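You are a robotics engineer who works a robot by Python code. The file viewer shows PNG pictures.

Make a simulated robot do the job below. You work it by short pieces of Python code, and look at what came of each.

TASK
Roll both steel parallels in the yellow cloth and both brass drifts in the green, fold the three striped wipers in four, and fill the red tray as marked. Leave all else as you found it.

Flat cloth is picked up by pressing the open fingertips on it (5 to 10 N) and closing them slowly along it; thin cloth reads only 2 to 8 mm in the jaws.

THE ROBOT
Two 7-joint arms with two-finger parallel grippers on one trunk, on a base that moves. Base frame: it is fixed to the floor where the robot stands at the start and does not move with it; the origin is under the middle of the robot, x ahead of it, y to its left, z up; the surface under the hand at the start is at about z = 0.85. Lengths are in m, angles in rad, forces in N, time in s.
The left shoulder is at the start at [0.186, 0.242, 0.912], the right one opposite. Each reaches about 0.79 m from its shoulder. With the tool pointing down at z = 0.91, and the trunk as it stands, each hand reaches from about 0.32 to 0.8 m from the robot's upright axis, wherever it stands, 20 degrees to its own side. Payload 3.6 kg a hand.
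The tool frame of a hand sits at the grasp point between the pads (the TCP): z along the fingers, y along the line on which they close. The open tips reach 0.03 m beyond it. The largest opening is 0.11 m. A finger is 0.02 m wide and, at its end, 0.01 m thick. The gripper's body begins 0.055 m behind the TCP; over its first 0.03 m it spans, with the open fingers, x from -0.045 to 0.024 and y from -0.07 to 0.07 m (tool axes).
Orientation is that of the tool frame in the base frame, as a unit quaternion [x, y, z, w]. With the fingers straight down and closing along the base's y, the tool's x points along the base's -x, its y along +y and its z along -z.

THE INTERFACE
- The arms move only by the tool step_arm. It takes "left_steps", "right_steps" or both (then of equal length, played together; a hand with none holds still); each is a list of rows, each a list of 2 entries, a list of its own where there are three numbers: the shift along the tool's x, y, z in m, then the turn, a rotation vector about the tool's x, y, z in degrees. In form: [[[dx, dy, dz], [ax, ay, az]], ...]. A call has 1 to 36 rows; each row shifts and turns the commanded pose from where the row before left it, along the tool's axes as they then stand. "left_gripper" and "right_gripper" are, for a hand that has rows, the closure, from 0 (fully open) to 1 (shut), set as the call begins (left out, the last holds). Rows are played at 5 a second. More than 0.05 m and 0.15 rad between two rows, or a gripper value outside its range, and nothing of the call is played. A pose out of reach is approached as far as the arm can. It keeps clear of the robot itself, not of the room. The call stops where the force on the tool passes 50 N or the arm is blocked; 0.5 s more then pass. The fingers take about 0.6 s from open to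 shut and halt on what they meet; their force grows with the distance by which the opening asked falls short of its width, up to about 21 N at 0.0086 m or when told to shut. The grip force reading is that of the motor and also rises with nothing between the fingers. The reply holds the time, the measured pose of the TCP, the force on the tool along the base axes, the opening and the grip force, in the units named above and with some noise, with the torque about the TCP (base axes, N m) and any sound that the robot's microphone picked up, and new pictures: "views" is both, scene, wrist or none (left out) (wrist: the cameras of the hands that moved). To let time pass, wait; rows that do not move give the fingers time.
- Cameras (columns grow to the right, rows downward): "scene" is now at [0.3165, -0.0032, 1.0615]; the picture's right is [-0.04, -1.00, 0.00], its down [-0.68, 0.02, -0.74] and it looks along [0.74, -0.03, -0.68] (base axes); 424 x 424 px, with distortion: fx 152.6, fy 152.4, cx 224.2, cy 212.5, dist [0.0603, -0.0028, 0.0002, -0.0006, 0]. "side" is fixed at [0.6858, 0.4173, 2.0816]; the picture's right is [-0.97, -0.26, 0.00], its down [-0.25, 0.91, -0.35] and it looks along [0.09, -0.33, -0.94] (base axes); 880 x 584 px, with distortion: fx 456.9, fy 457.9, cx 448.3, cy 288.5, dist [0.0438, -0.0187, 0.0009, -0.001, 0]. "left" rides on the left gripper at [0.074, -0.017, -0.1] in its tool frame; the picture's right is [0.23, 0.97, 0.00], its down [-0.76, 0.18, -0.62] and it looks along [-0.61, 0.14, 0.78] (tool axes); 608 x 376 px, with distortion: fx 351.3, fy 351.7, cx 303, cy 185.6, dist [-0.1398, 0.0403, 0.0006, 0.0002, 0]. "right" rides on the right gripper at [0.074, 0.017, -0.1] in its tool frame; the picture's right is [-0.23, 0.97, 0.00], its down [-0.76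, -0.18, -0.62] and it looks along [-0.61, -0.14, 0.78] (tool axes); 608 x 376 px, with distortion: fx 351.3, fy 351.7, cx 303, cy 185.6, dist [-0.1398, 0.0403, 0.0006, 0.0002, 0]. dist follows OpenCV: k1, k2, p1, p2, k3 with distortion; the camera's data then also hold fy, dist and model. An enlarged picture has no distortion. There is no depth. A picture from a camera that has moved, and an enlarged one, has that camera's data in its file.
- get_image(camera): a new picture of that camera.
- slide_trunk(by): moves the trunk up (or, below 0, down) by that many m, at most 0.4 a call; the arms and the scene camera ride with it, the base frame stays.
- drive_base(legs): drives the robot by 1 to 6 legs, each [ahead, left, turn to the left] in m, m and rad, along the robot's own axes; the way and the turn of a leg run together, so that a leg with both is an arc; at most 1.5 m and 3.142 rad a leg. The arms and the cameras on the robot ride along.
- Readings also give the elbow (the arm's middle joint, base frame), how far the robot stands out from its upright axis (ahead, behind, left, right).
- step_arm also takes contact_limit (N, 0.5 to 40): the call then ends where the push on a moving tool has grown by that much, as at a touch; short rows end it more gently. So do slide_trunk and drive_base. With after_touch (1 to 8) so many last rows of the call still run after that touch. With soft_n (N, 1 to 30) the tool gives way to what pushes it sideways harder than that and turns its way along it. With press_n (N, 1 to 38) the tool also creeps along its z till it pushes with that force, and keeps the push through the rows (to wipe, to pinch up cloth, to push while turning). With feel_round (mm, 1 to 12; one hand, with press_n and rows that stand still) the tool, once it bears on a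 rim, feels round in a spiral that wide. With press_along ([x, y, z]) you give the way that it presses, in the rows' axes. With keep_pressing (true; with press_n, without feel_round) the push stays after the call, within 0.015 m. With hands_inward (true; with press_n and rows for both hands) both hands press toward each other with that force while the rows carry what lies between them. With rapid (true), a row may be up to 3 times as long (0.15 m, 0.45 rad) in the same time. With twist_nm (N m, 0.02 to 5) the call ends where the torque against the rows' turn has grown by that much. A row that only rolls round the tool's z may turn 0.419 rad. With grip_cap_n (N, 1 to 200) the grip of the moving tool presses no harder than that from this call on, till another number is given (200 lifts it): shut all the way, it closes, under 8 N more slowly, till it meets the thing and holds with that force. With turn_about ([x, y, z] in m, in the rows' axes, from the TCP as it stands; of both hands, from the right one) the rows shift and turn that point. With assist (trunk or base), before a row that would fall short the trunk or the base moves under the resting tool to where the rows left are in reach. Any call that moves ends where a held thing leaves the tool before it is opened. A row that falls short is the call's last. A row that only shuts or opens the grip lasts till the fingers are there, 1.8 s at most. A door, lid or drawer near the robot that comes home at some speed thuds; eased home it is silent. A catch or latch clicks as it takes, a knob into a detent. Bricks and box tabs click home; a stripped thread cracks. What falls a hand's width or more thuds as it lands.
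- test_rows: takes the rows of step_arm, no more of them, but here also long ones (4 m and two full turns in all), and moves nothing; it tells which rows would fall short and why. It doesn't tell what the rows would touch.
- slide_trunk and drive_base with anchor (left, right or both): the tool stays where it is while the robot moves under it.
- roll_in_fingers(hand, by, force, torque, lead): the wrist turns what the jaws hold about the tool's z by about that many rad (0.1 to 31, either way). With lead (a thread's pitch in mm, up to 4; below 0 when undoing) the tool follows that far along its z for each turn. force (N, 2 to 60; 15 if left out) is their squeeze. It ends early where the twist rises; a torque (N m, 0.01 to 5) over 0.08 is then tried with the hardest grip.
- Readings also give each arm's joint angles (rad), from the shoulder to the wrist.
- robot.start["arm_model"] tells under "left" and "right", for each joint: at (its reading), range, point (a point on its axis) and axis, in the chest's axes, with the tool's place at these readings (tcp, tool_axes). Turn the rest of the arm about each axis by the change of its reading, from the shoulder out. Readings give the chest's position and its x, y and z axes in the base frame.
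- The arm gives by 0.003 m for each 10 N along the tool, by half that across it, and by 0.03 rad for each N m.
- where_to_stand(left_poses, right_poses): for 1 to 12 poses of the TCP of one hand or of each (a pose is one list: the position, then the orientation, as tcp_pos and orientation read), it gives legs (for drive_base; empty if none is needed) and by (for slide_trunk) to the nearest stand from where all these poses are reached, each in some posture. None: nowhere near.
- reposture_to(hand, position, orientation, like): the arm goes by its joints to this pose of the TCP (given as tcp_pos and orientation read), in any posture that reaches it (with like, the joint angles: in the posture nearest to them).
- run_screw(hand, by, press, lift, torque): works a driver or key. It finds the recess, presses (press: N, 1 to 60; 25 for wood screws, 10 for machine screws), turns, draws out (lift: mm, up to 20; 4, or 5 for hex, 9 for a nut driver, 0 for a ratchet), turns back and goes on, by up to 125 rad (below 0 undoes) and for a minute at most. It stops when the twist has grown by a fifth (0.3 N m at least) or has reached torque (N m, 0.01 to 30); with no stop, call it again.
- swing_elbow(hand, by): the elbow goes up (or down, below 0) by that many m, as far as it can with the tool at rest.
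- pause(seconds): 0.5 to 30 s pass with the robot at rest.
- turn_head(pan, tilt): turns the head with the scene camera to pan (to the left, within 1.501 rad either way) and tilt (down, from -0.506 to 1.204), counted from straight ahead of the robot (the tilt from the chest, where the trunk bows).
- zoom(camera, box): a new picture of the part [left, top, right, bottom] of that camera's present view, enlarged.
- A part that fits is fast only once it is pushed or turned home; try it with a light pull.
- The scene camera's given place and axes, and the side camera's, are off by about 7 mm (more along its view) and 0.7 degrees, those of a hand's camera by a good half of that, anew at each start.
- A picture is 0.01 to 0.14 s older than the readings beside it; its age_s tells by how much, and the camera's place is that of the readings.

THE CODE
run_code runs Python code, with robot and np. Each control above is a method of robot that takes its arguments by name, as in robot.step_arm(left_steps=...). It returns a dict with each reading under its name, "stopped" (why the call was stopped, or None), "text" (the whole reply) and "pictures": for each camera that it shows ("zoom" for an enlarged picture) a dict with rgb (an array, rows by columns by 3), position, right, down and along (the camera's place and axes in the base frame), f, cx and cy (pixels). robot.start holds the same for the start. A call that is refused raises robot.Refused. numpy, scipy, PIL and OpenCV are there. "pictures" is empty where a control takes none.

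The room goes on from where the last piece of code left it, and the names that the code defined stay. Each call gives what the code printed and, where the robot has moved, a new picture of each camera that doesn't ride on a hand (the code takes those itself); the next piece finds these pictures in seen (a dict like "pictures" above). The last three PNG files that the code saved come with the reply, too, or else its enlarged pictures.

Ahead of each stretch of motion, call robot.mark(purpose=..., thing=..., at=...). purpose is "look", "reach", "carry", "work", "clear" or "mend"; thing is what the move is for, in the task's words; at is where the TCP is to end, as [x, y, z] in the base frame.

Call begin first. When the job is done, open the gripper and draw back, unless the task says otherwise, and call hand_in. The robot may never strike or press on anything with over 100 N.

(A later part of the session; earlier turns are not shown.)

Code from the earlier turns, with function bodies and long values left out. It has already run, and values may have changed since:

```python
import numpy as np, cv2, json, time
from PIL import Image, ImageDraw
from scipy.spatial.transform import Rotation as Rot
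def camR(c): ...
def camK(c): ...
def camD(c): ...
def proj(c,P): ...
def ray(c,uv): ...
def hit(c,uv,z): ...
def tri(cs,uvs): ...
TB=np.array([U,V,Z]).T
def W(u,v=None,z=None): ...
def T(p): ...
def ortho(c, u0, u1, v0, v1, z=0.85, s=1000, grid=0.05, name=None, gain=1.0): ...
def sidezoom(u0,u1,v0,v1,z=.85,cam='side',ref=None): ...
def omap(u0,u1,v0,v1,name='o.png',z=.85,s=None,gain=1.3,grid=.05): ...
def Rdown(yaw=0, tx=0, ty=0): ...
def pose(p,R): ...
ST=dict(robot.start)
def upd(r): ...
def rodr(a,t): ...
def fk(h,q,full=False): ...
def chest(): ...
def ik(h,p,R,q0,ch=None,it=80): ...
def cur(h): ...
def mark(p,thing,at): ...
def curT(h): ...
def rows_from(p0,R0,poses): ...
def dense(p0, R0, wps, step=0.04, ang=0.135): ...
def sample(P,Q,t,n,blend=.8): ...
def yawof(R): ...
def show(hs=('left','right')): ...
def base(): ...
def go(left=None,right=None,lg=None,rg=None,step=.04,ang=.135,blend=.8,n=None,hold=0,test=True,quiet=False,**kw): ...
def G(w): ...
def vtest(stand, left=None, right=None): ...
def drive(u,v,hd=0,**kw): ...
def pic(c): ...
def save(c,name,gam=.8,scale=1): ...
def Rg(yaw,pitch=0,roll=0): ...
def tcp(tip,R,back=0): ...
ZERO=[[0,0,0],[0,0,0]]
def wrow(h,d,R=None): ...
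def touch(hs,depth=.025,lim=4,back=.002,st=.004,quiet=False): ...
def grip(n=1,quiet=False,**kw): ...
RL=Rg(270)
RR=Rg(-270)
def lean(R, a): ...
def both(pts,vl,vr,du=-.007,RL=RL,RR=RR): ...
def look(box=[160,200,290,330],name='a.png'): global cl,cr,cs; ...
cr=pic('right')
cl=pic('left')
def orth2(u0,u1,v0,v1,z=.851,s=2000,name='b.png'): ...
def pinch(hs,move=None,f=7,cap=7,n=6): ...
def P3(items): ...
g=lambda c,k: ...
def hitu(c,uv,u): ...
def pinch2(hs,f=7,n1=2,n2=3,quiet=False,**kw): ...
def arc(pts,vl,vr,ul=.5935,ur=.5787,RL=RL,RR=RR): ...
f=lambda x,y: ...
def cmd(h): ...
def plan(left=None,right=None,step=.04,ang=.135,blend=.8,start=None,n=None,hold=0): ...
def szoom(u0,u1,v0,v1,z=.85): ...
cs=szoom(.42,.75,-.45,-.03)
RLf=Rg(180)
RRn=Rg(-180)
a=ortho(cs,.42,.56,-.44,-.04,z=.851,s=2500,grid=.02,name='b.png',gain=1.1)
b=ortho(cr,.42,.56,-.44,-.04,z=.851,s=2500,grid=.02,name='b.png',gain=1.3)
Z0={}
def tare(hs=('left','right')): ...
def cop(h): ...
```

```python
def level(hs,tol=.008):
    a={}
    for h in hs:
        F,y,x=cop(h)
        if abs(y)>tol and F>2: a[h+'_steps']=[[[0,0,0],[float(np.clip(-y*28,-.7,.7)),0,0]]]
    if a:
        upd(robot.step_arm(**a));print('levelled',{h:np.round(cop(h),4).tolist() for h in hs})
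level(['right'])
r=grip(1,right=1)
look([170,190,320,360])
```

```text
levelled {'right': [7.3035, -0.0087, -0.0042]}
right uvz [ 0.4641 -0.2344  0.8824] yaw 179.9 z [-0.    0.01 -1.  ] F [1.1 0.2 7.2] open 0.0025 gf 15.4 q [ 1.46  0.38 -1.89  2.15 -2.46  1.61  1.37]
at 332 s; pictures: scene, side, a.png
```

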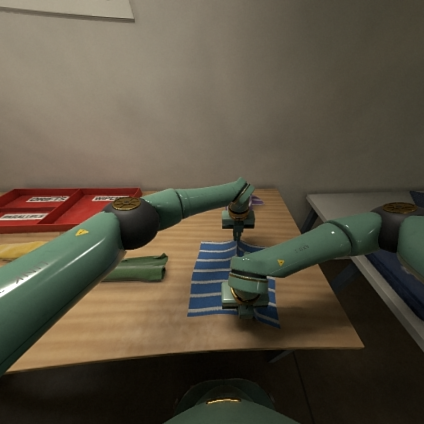

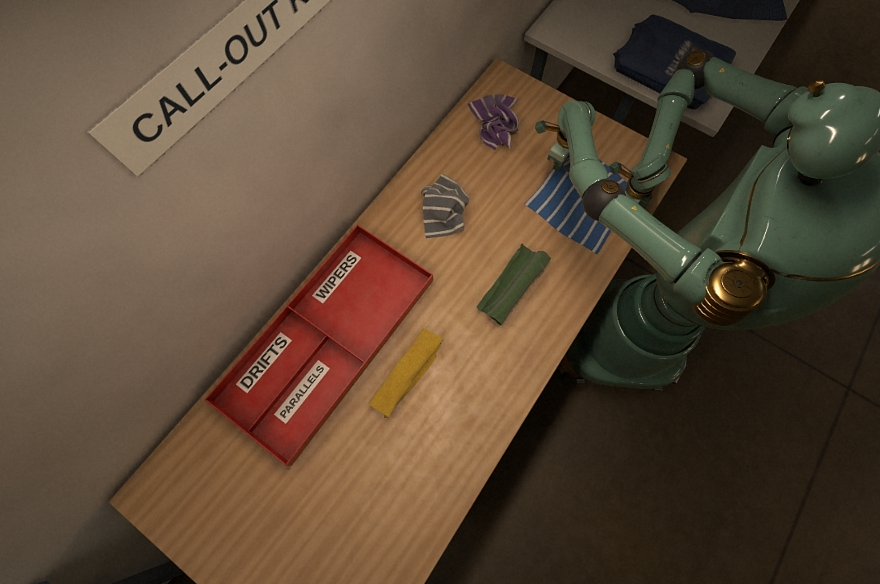

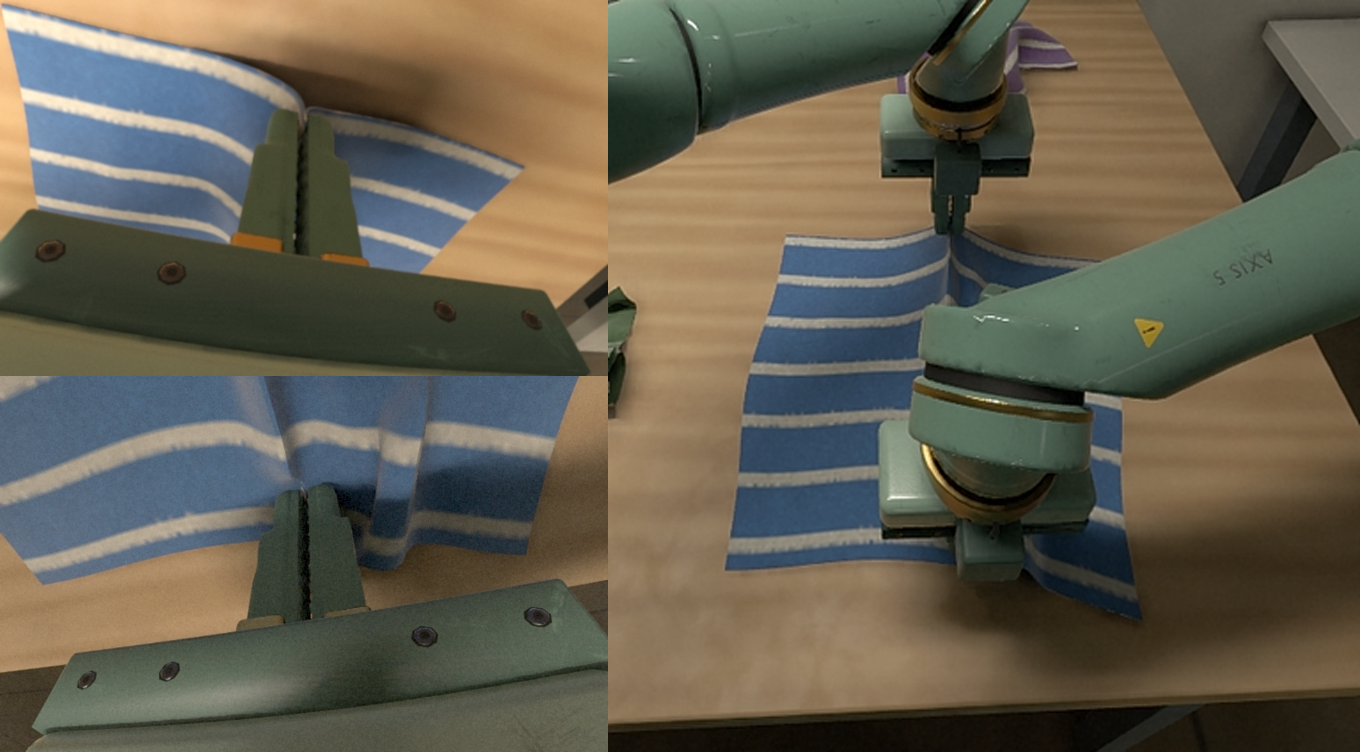

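```python
mark('work','blue striped wiper',[.70,-.243,1.055])
r=go(left=[([.702,-.242,.95],RLf),([.702,-.243,1.055],RLf)],right=[([.463,-.235,.895],RRn,.01),([.460,-.24,.95],RRn),([.459,-.243,1.055],RRn)],step=.03,hold=1)
look([170,190,320,360])
z4=sidezoom(.42,.74,-.36,-.12,.95);save(z4,'b.png',.7)
```

```text
t 334.6 rows 8 {"left joints allow a turn about the tool's z of": [3.316, -2.618], "right joints allow a turn about the tool's z of": [2.269, -4.363]}
left uvz [ 0.7013 -0.2429  1.0547] yaw -179.9 z [-0. -0. -1.] F [-1.9 -0.  -0.1] open 0.0025 gf 21.2 q [ 1.82 -0.14 -1.72  0.9  -1.95  1.84  0.44]
right uvz [ 0.4586 -0.2428  1.0553] yaw -179.9 z [ 0.   -0.01 -1.  ] F [ 1.9 -0.3 -0.1] open 0.0023 gf 15.6 q [ 1.79  0.43 -1.57  2.31 -2.07  1.88  1.29]
at 335 s; pictures: scene, side, a.png, b.png
```

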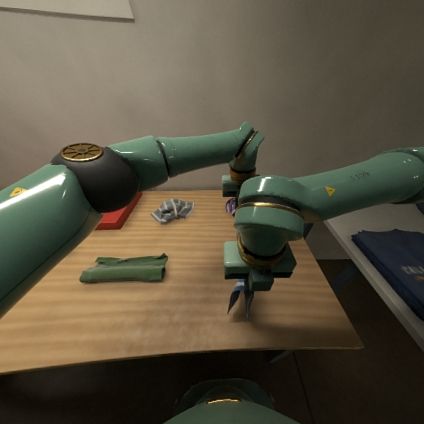

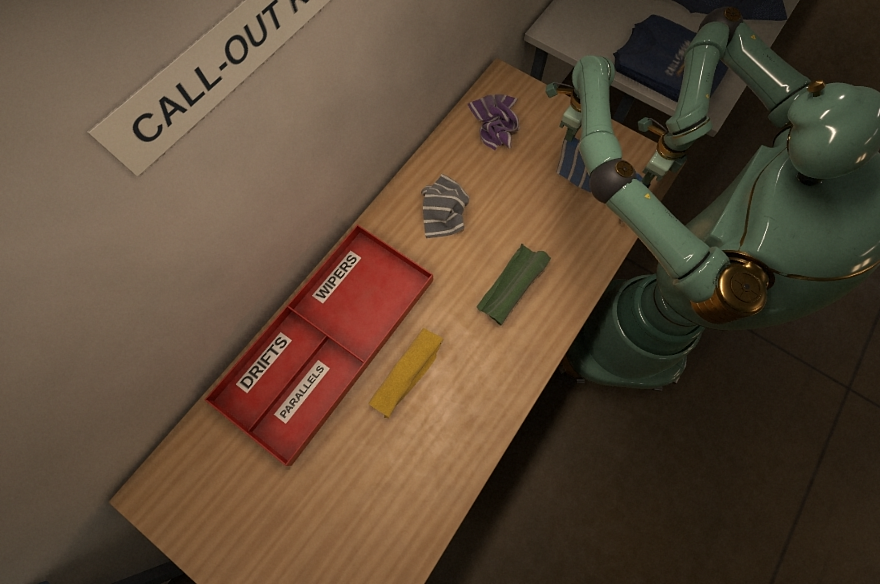

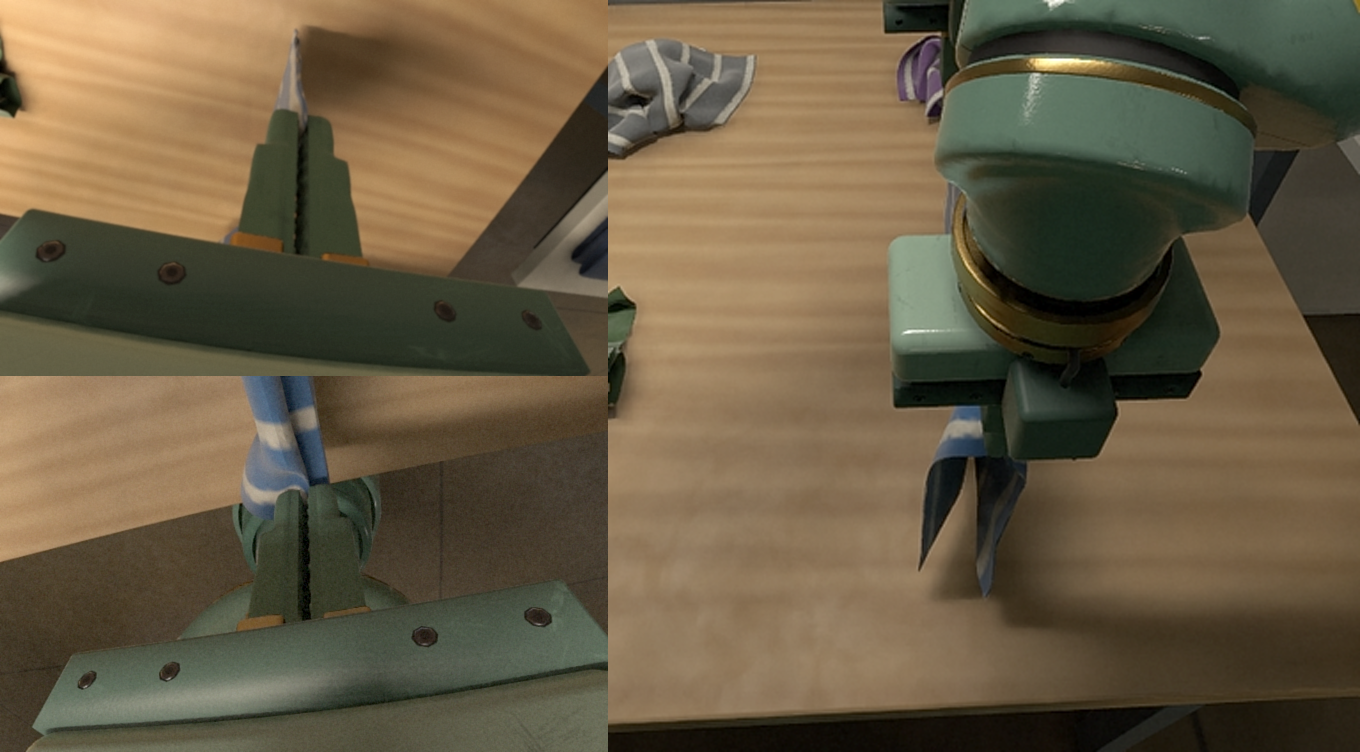

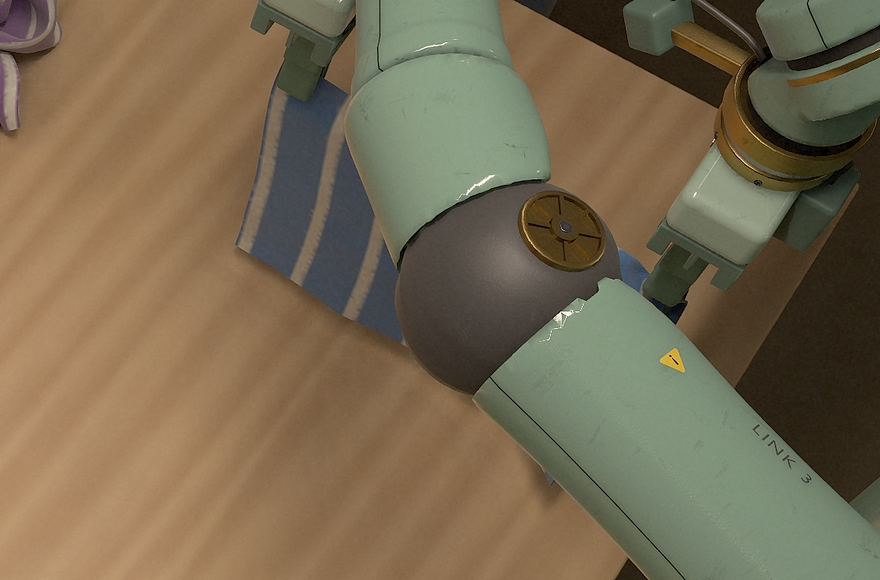

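```python
def leanv(R,a): # fingers point toward +v by a degrees
    return TB@Rot.from_euler('x',a,degrees=True).as_matrix()@TB.T@R
print(T(leanv(RLf,-30)[:,2]))
def sweepv(pts,ul,ur):
    L=[];Rr=[]
    for q in pts:
        v,z,a=q[:3];s=tuple(q[3:])
        L.append((tcp([ul,v,z],leanv(RLf,a)),leanv(RLf,a))+s);Rr.append((tcp([ur,v,z],leanv(RRn,a)),leanv(RRn,a))+s)
    return dict(left=L,right=Rr)
mark('work','blue striped wiper',[.70,-.06,.885])
A=sweepv([(-.222,1.012,0),(-.10,.885,-24),(-.075,.860,-30,.015)],.701,.463)
r=go(**A,step=.026)
look([170,190,320,360])
```

```text
[ 0.    -0.5   -0.866]
Traceback (most recent call last):
  File "code126", line 13, in <module>
    r=go(**A,step=.026)
  File "code8", line 43, in go
    if 'would fall short' in tr['text']: raise RuntimeError(tr['text'])
                                         ^^^^^^^^^^^^^^^^^^^^^^^^^^^^^^
RuntimeError: right hand would fall short: row 11 (row 11: joint 2, 5 at its end (1 is at the shoulder); short by 0.016 m and 0.052 rad; no clear posture reaches the last pose from here; it does with the base 0.071 m ahead and 0.071 to the left; it does with the tool turned by [0.244, -0.087, 0.0] rad about the base axes; with assist the robot looks for a place from which the rows are in reach)
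at 335 s; pictures: scene, side
```

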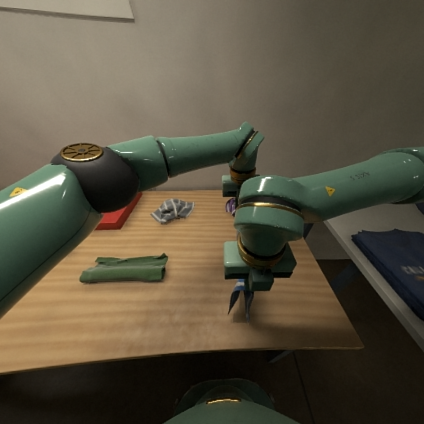

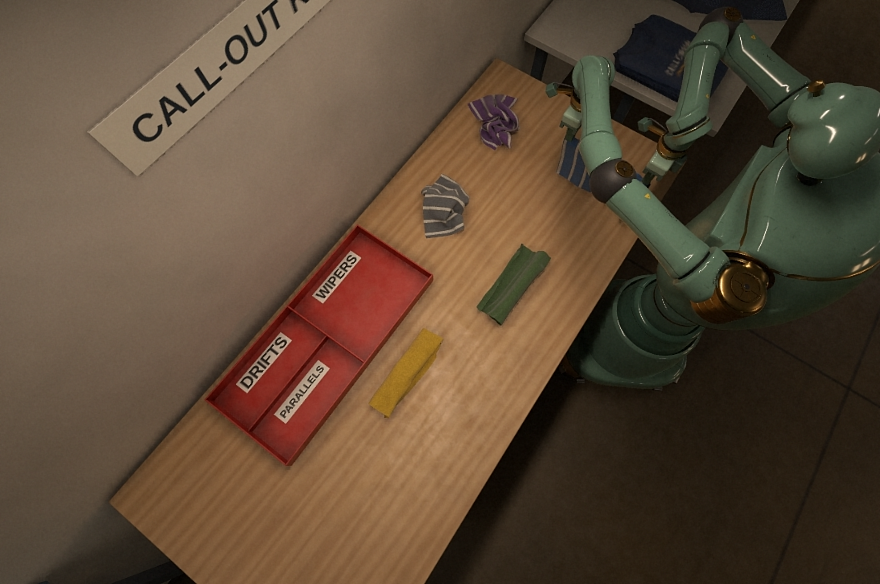

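```python
def sweepv(pts,ul,ur,kl=1,kr=1):
    L=[];Rr=[]
    for q in pts:
        v,z,a=q[:3];s=tuple(q[3:])
        L.append((tcp([ul,v,z],leanv(RLf,a*kl)),leanv(RLf,a*kl))+s);Rr.append((tcp([ur,v,z],leanv(RRn,a*kr)),leanv(RRn,a*kr))+s)
    return dict(left=L,right=Rr)
A=sweepv([(-.222,1.012,0),(-.10,.885,-24),(-.075,.860,-30,.015)],.701,.463,kr=.45)
r=go(**A,step=.026)
look([170,200,300,350])
```

```text
t 339.2 rows 11 {"left joints allow a turn about the tool's z of": [3.142, -2.793], "right joints allow a turn about the tool's z of": [2.094, -4.363]}
left uvz [ 0.7032 -0.0598  0.8861] yaw -179.9 z [ 0.   -0.5  -0.87] F [-0.8 -0.1  0.1] open 0.0025 gf 20.9 q [ 1.29  0.58 -1.47  1.33 -1.78  1.22  0.27]
right uvz [ 0.462  -0.068   0.8889] yaw -179.9 z [-0.   -0.23 -0.97] F [ 0.6 -0.3 -0.1] open 0.0023 gf 14.6 q [ 1.52 -0.32 -1.91  1.47 -2.22  1.81  1.26]
at 339 s; pictures: scene, side, a.png
```

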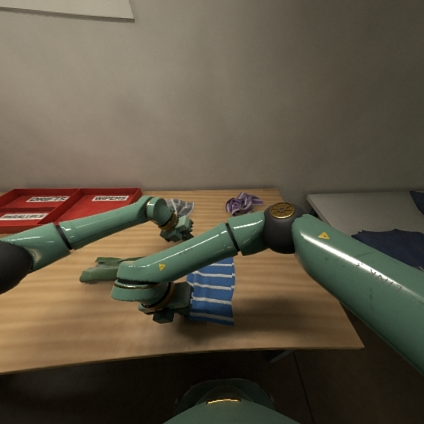

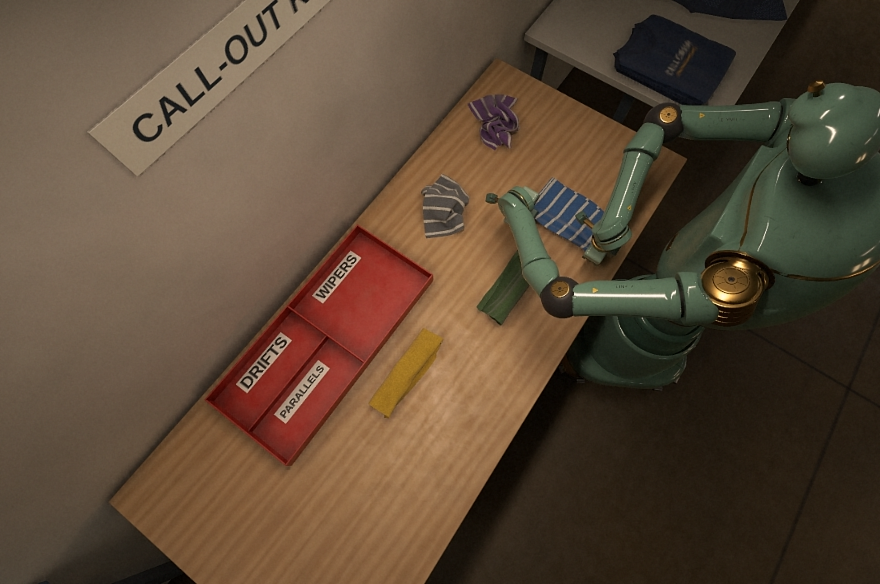

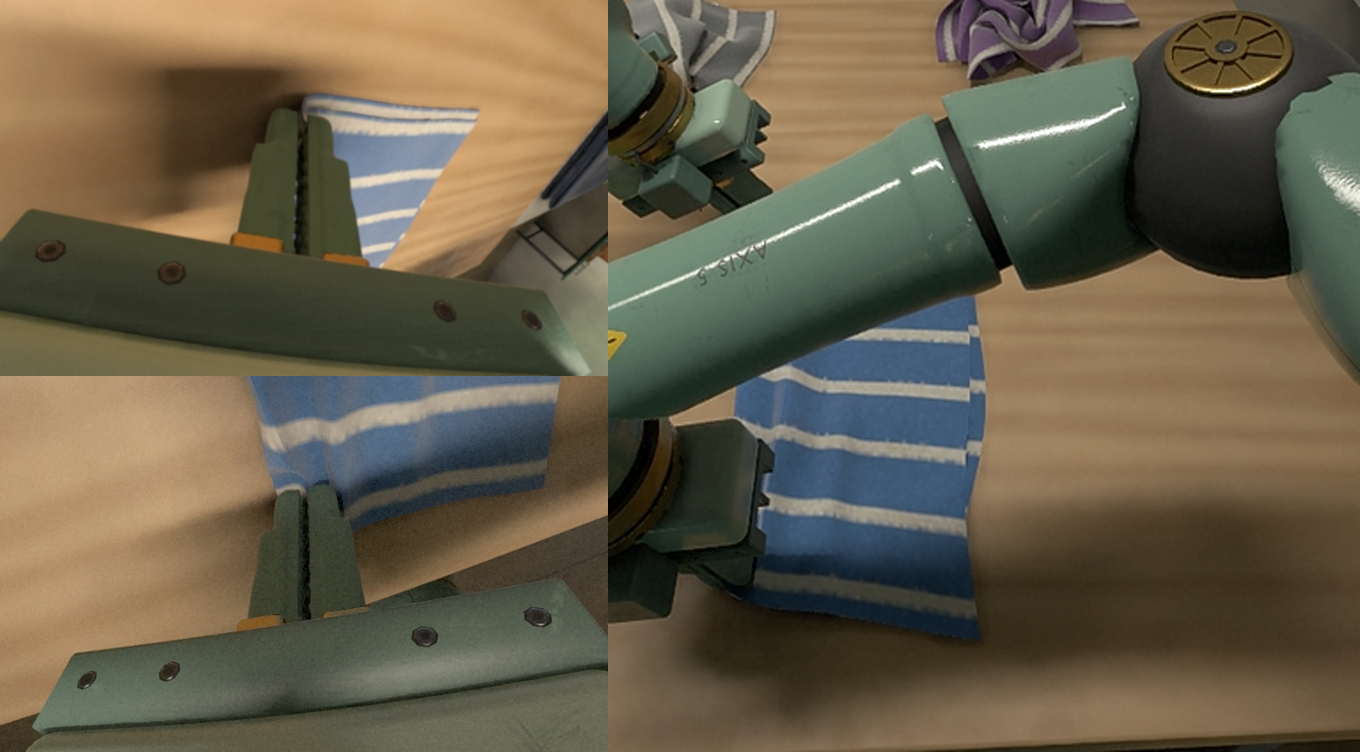

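```python
mark('clear','blue striped wiper',[.70,-.04,.93])
grip(1,left=G(.016),right=G(.016),quiet=True)
mark('reach','blue striped wiper',[.585,-.065,.93])
r=go(left=[([.703,-.045,.912],leanv(RLf,-30),.015),([.69,-.03,.955],leanv(Rg(200),-15)),([.60,-.02,.96],Rg(255)),([.585,-.055,.945],RL)],
     right=[([.462,-.062,.915],leanv(RRn,-13),.015),([.47,-.12,.955],Rg(-205)),([.55,-.23,.96],Rg(-255)),([.578,-.225,.945],RR)],lg=G(.034),rg=G(.034),ang=.145)
look([170,205,290,345])
a=ortho(cs,.40,.76,-.28,-.0,z=.852,s=2200,grid=.02,name='b.png',gain=1.1)
z4=sidezoom(.42,.74,-.28,-.0)
b=ortho(z4,.40,.76,-.28,-.0,z=.852,s=2200,grid=.02,name='b.png',gain=1.3)
Image.fromarray(np.hstack([a,b])).save('b.png')
```

```text
t 347.6 rows 14 {"left joints allow a turn about the tool's z of": [5.585, -1.047], "right joints allow a turn about the tool's z of": [0.873, -5.76]}
left uvz [ 0.585  -0.0546  0.9447] yaw -90.2 z [ 0.  0. -1.] F [ 0.5 -0.1 -0.4] open 0.0335 gf 0.1 q [ 1.46  0.61 -1.57  1.94 -2.38  1.83  2.32]
right uvz [ 0.5778 -0.2247  0.9457] yaw 90.2 z [-0.   -0.01 -1.  ] F [-0.4 -0.1 -0.1] open 0.0343 gf 0.0 q [ 1.44  0.37 -1.55  1.82 -2.42  1.91  2.41]
at 348 s; pictures: scene, side, a.png, b.png
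```

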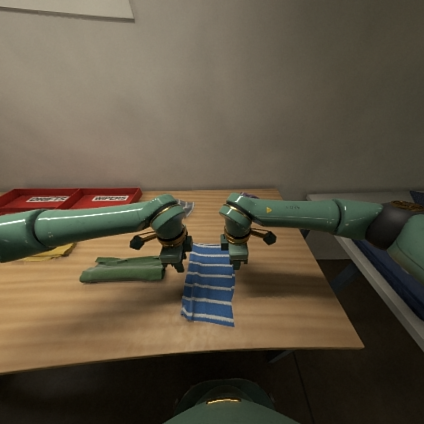

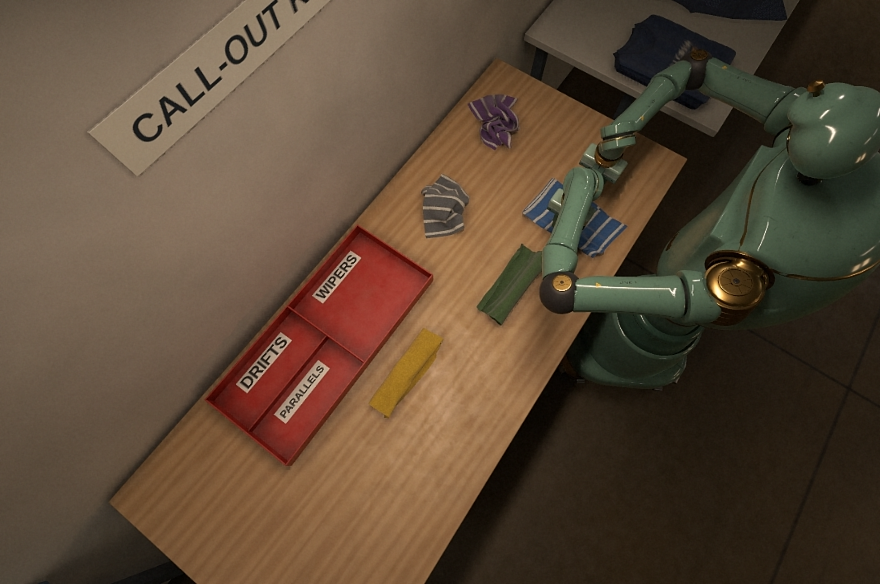

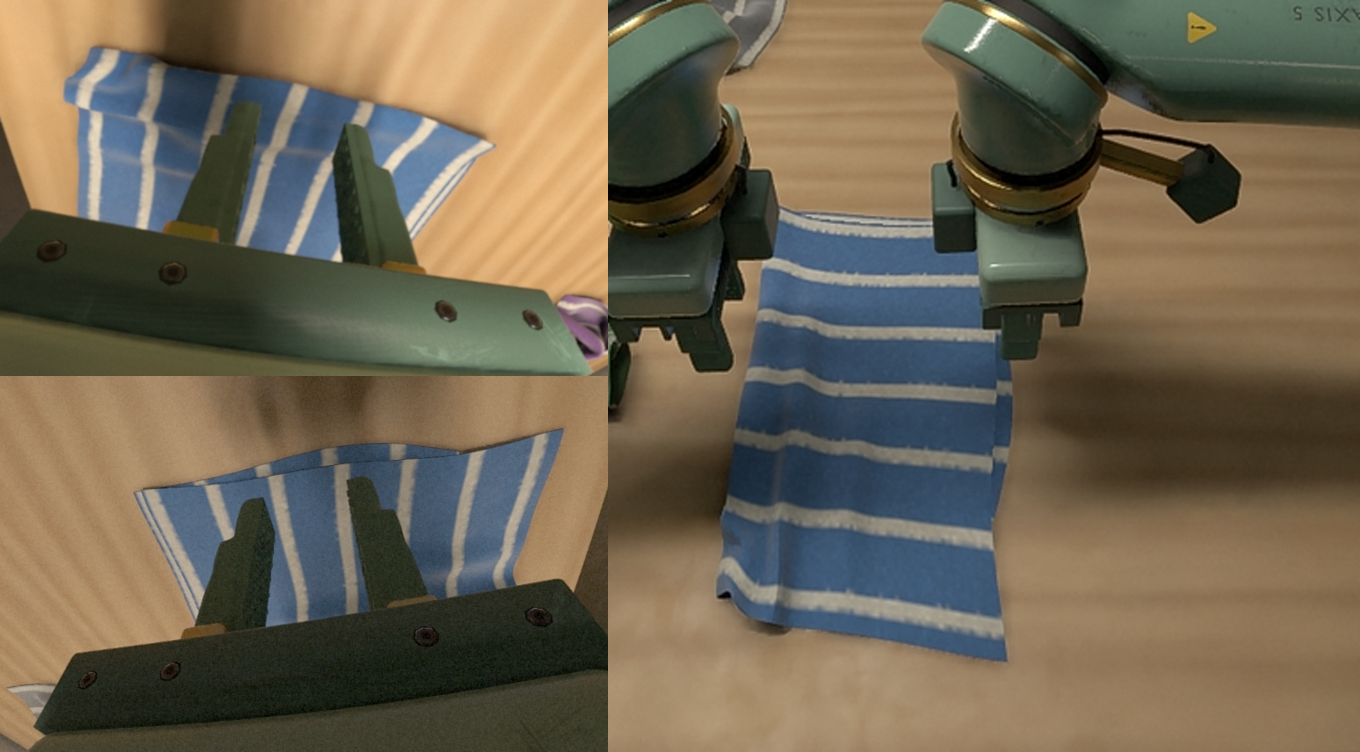

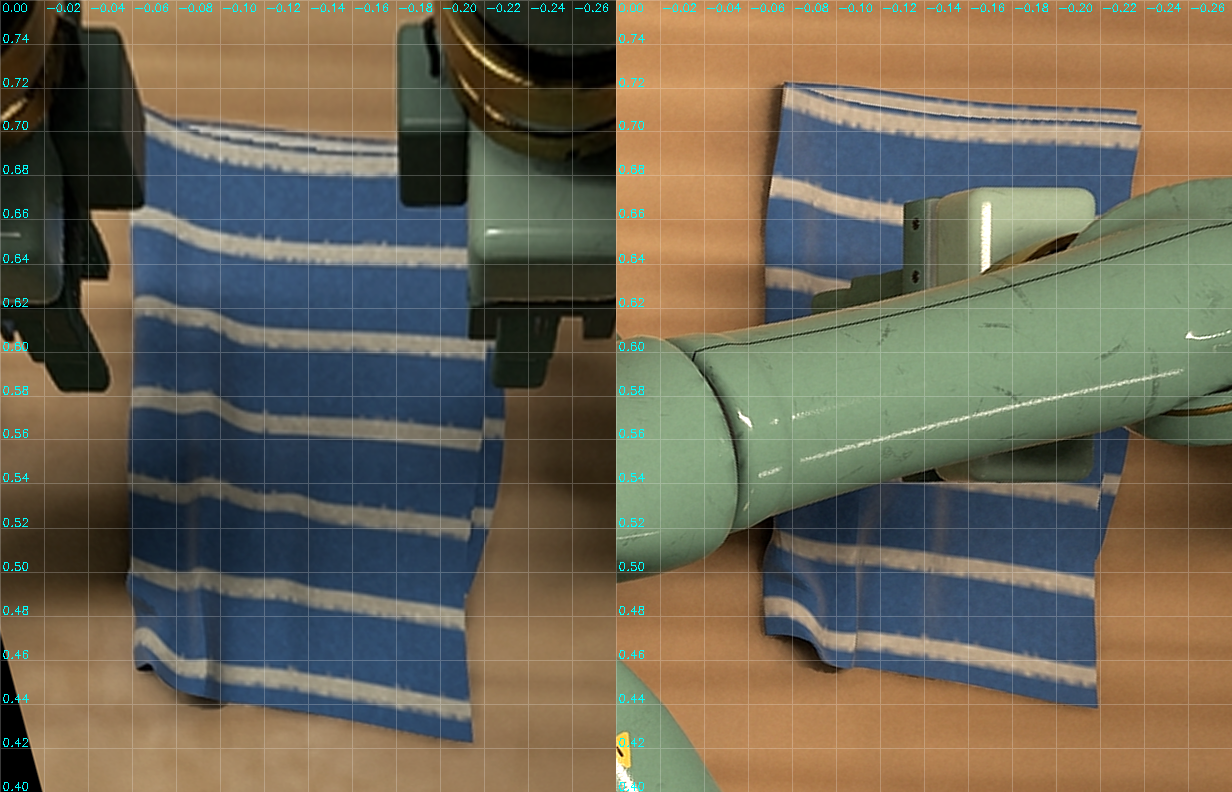

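```python
a=ortho(cl,.53,.63,-.13,-.03,z=.853,s=4000,grid=.01,name='b.png');b=ortho(cr,.52,.62,-.26,-.16,z=.853,s=4000,grid=.01,name='b.png',gain=1.3)
Image.fromarray(np.hstack([a,b])).save('b.png')
for sp in(.12,.126,.132):
    pl=plan([([.58,-.073,.882],RL)],[([.562,-.073-sp,.882],RR)])
    print(sp,robot.test_rows(left_steps=pl['left'],right_steps=pl['right'])['text'][:150])
```

```text
0.12 every row is in reach
0.126 every row is in reach
0.132 every row is in reach
at 348 s; pictures: scene, side, b.png
```

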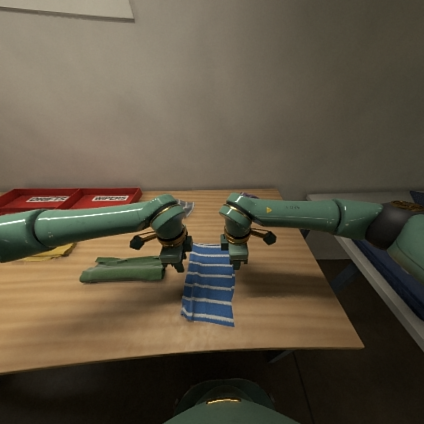

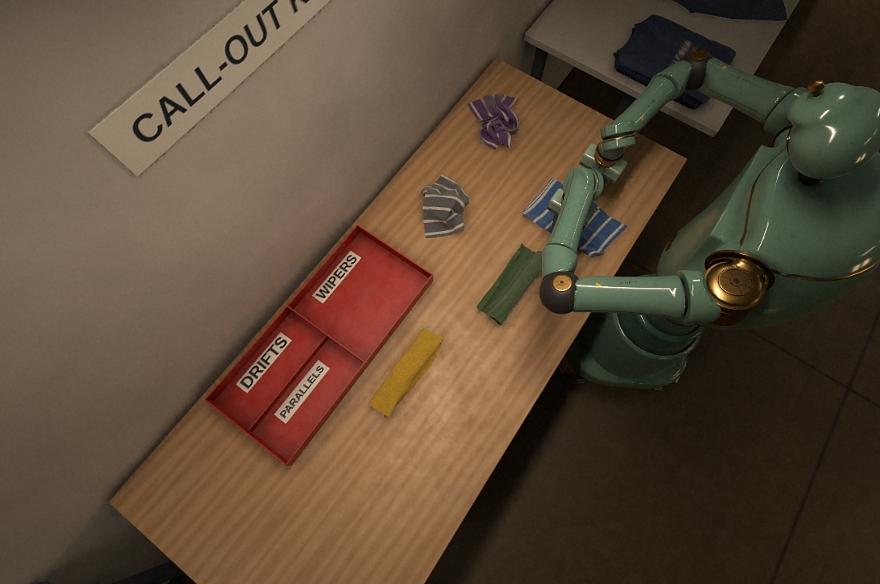

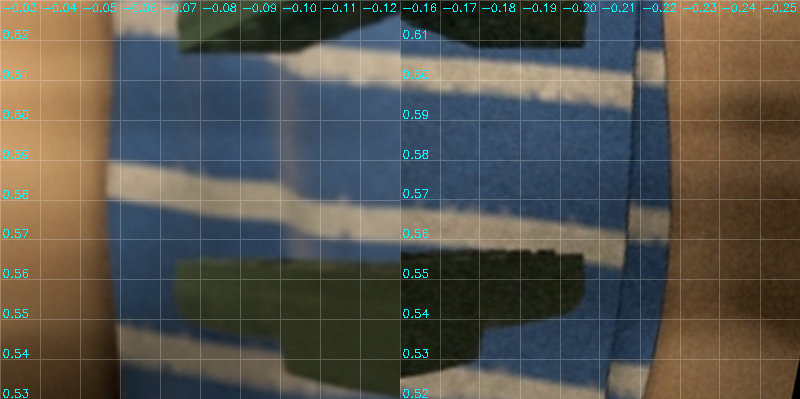

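```python
def press_pinch(hs,fmin=5,fmax=10,chk=.0015):
    a={}
    for h in hs:
        F,y,x=cop(h);dz=0;rx=0
        if F<fmin or F>fmax: dz=float(np.clip((7.5-F)*.00035,-.002,.0028))
        if abs(y)>.008 and F>2: rx=float(np.clip(-y*35,-.8,.8))
        print(h,'cop',np.round([F,y,x],4),'fix',round(dz,4),round(rx,2))
        if dz or rx:a[h+'_steps']=[[[0,0,dz],[rx,0,0]]]
    if a:
        upd(robot.step_arm(**a));print('after',{h:np.round(cop(h),4).tolist() for h in hs})
    r=grip(1,**{h:1 for h in hs})
    ok=all(ST[h+'_opening']>chk for h in hs);print('held' if ok else 'EMPTY');return ok
Ra=Rg(270-5);Rb=Rg(-270-5)
tare()
mark('reach','blue striped wiper',[.581,-.069,.88])
r=go(left=[([.581,-.069,.90],Ra),([.581,-.069,.880],Ra,.01)],right=[([.561,-.203,.90],Rb),([.561,-.203,.880],Rb,.01)],lg=G(.038),rg=G(.038),step=.025)
press_pinch(['left','right'])
look([170,215,290,335])
```

```text
t 349.1 rows 5 {"left joints allow a turn about the tool's z of": [5.585, -1.047], "right joints allow a turn about the tool's z of": [0.698, -5.934]}
left uvz [ 0.5808 -0.0688  0.8817] yaw -94.9 z [ 0.   -0.01 -1.  ] F [-0.2  0.2  5. ] open 0.0374 gf 0.0 q [ 1.34  0.56 -1.62  1.85 -2.45  1.71  2.29]
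right uvz [ 0.5613 -0.2026  0.8826] yaw 85.0 z [ 0.  0. -1.] F [-0.4 -1.1  7.5] open 0.0382 gf 0.1 q [ 1.29  0.3  -1.59  1.76 -2.54  1.82  2.57]
left cop [5.4026 0.0131 0.0005] fix 0 -0.46
right cop [7.6021 0.0221 0.002 ] fix 0 -0.77
after {'left': [4.5085, 0.0002, -0.003], 'right': [6.5069, 0.0088, 0.0006]}
left uvz [ 0.5811 -0.0686  0.8817] yaw -94.9 z [ 0.01 -0.01 -1.  ] F [ 0.5 -0.2  3.7] open 0.0083 gf 15.4 q [ 1.34  0.56 -1.62  1.86 -2.46  1.71  2.3 ]
right uvz [ 0.5607 -0.2023  0.8825] yaw 84.9 z [-0.01  0.   -1.  ] F [-1.1  0.6  6.3] open 0.0028 gf 8.5 q [ 1.29  0.3  -1.59  1.76 -2.53  1.83  2.56]
held
at 355 s; pictures: scene, side, a.png
```

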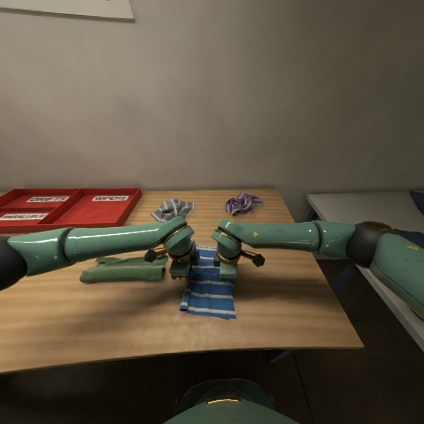

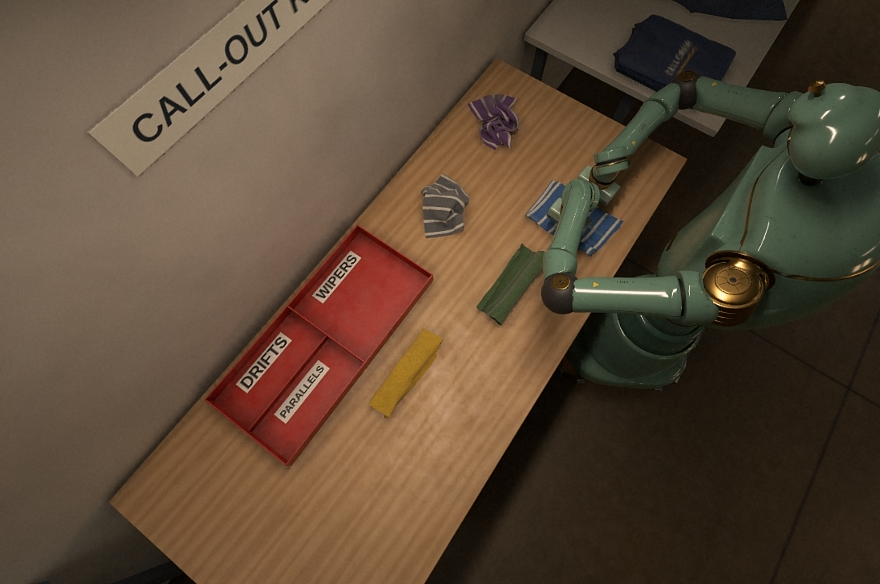

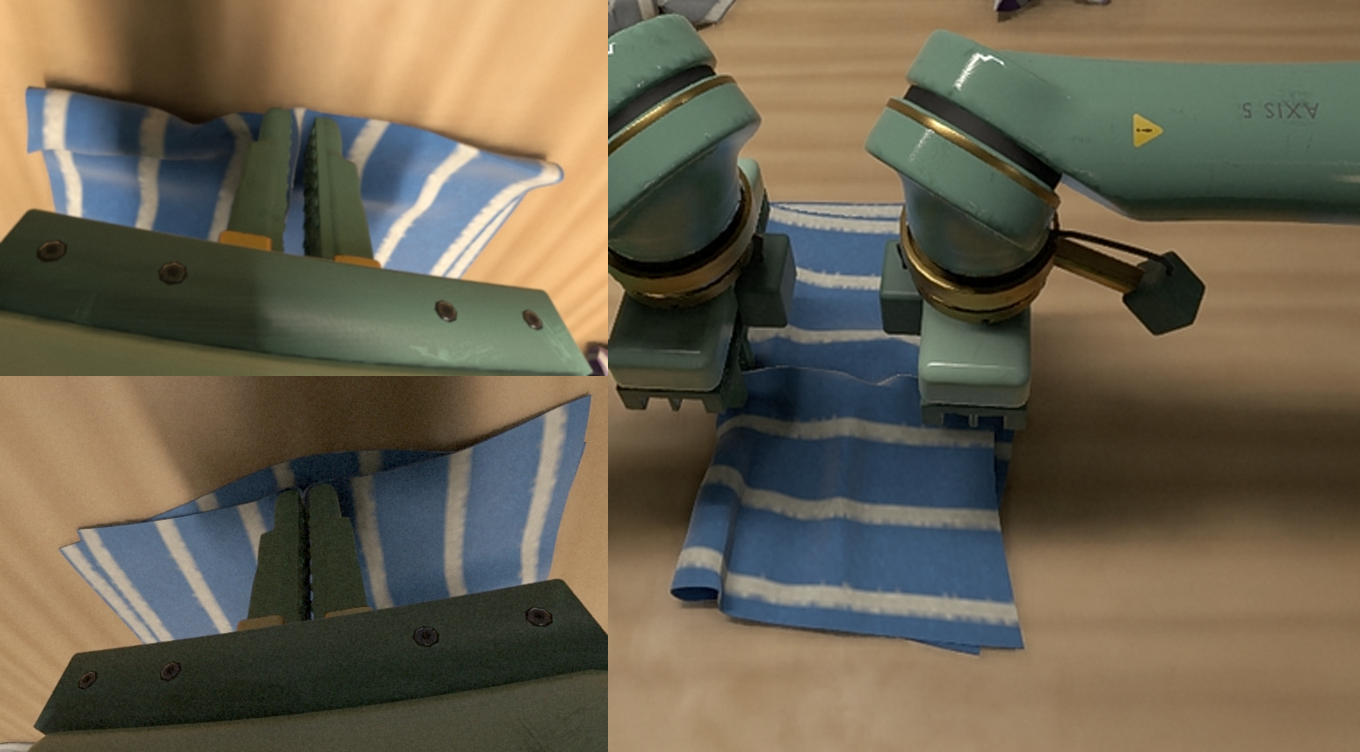

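```python
z1=robot.zoom(camera='right',box=[200,50,420,190])['pictures']['zoom']
z2=robot.zoom(camera='left',box=[200,70,420,210])['pictures']['zoom']
Image.fromarray(np.hstack([g(z2,.7),g(z1,.5)])).save('a.png')
b=ortho(cr,.50,.62,-.26,-.16,z=.852,s=6000,grid=.01,name='b.png',gain=2)
```

```text
at 355 s; pictures: a.png, b.png
```

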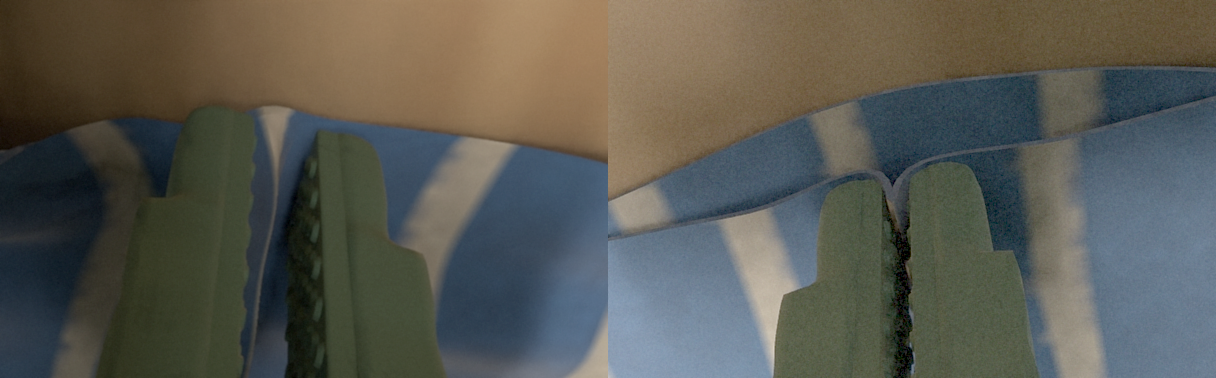

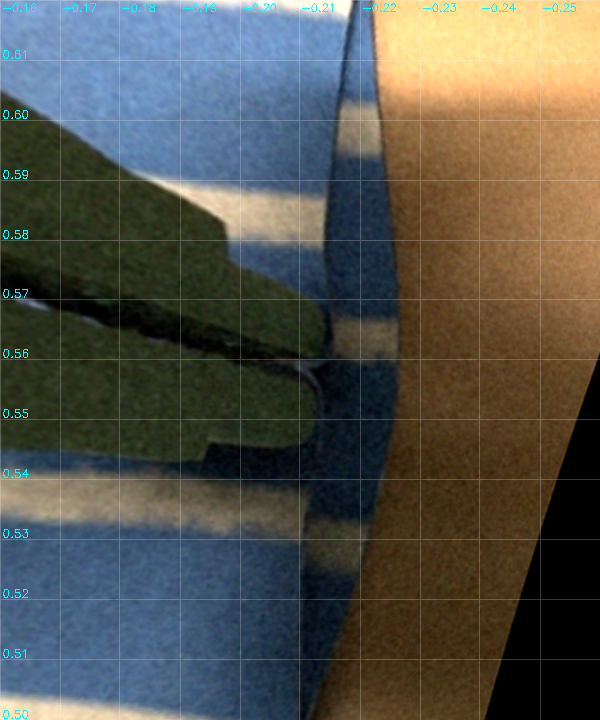

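```python
mark('mend','blue striped wiper',[.561,-.216,.881])
r=go(right=[([.561,-.1985,.8805],Rb)],quiet=True)
grip(1,right=G(.038),quiet=True)
Rc=leanv(Rb,9)
r=go(right=[([.561,-.200,.888],Rb,.01),(tcp([.561,-.2105,.858],Rc),Rc,.012),(tcp([.561,-.2105,.8516],Rc),Rc,.008)],blend=.4)
print(np.round(cop('right'),4))
cr=pic('right');b=ortho(cr,.50,.62,-.26,-.16,z=.852,s=6000,grid=.01,name='b.png',gain=2)
```

```text
t 357.5 rows 3 {"right joints allow a turn about the tool's z of": [0.698, -6.109]}
right uvz [ 0.5602 -0.2137  0.8831] yaw 84.9 z [ 0.01  0.16 -0.99] F [ 1.3  0.6 10.1] open 0.0376 gf 0.1 q [ 1.2   0.43 -1.5   1.86 -2.52  1.69  2.56]
[9.9366 0.0096 0.0056]
at 358 s; pictures: scene, side, b.png
```

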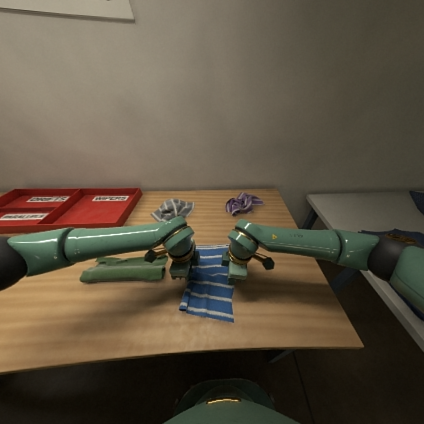

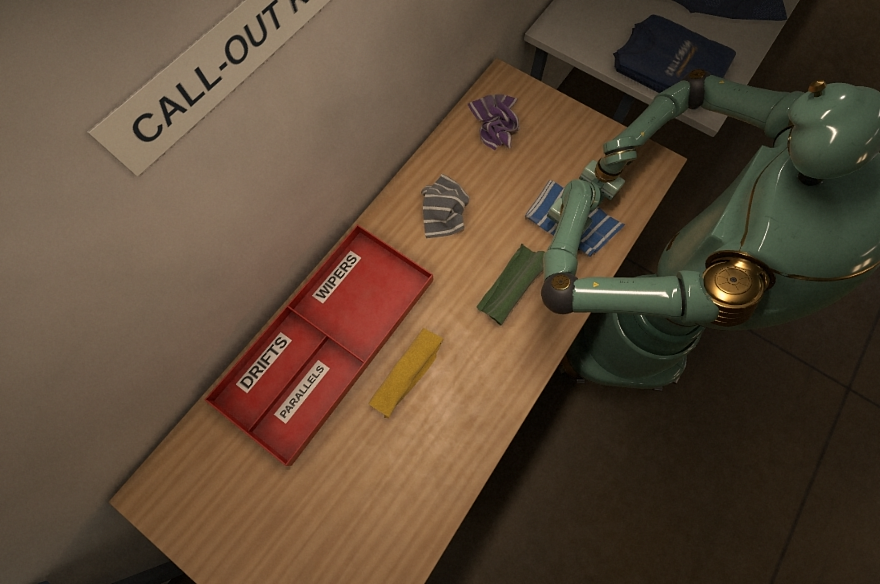

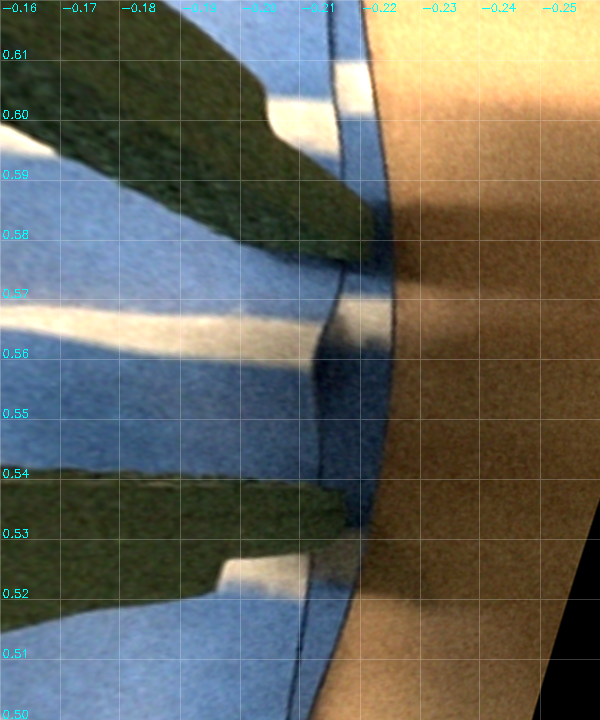

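```python
press_pinch(['right'],fmax=11)
z1=robot.zoom(camera='right',box=[200,50,420,190])['pictures']['zoom'];save(z1,'a.png',.6,1.5)
```

```text
right cop [9.9366 0.0096 0.0056] fix 0 -0.34
after {'right': [10.2445, -0.0053, 0.0069]}
right uvz [ 0.5606 -0.2135  0.8831] yaw 85.3 z [-0.    0.16 -0.99] F [-1.   0.9 10.3] open 0.0089 gf 20.8 q [ 1.21  0.43 -1.49  1.85 -2.51  1.69  2.55]
held
at 359 s; pictures: scene, side, a.png
```

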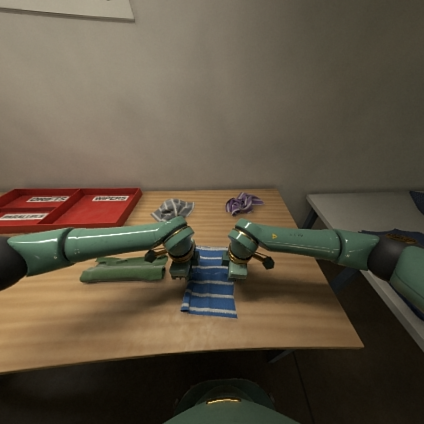

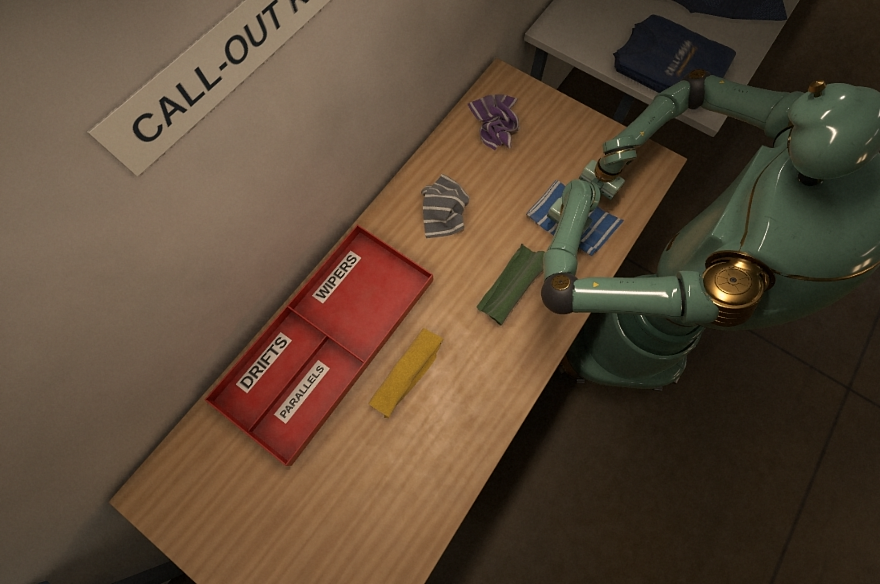

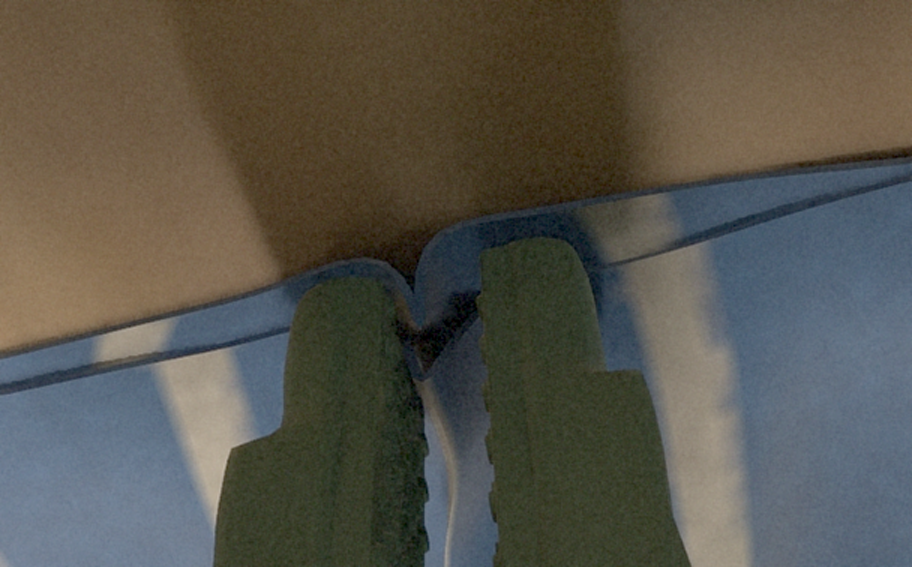

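```python
mark('work','blue striped wiper',[.56,-.069,1.02])
r=upd(robot.step_arm(left_steps=[wrow('left',[0,0,.0015]),ZERO],right_steps=[wrow('right',[0,0,.0033]),ZERO]));show()
r=go(left=[([.579,-.069,.90],Ra,.012),([.565,-.069,1.02],RL)],right=[([.560,-.2125,.90],Rc,.012),([.558,-.212,1.02],leanv(RR,9))],step=.028,hold=1)
look([170,205,290,335])
```

```text
left uvz [ 0.5809 -0.069   0.882 ] yaw -94.9 z [ 0.01 -0.01 -1.  ] F [ 0.9 -1.1  1. ] open 0.0082 gf 15.3 q [ 1.34  0.56 -1.62  1.86 -2.46  1.71  2.3 ]
right uvz [ 0.5607 -0.2143  0.8861] yaw 84.9 z [ 0.    0.17 -0.99] F [ 0.9 -0.6  9.3] open 0.007 gf 18.6 q [ 1.21  0.43 -1.49  1.86 -2.51  1.69  2.56]
t 361.7 rows 7 {"left joints allow a turn about the tool's z of": [5.585, -1.047], "right joints allow a turn about the tool's z of": [0.873, -5.76]}
left uvz [ 0.566  -0.0694  1.0204] yaw -90.3 z [-0.01  0.01 -1.  ] F [ 0.3 -0.3 -0.1] open 0.0024 gf 2.8 q [ 1.59  0.59 -1.49  2.03 -2.29  2.    2.34]
right uvz [ 0.5583 -0.2112  1.0187] yaw 90.0 z [-0.01  0.15 -0.99] F [-0.3 -0.  -0.1] open 0.003 gf 21.2 q [ 1.48  0.42 -1.38  1.97 -2.33  1.94  2.47]
at 362 s; pictures: scene, side, a.png
```

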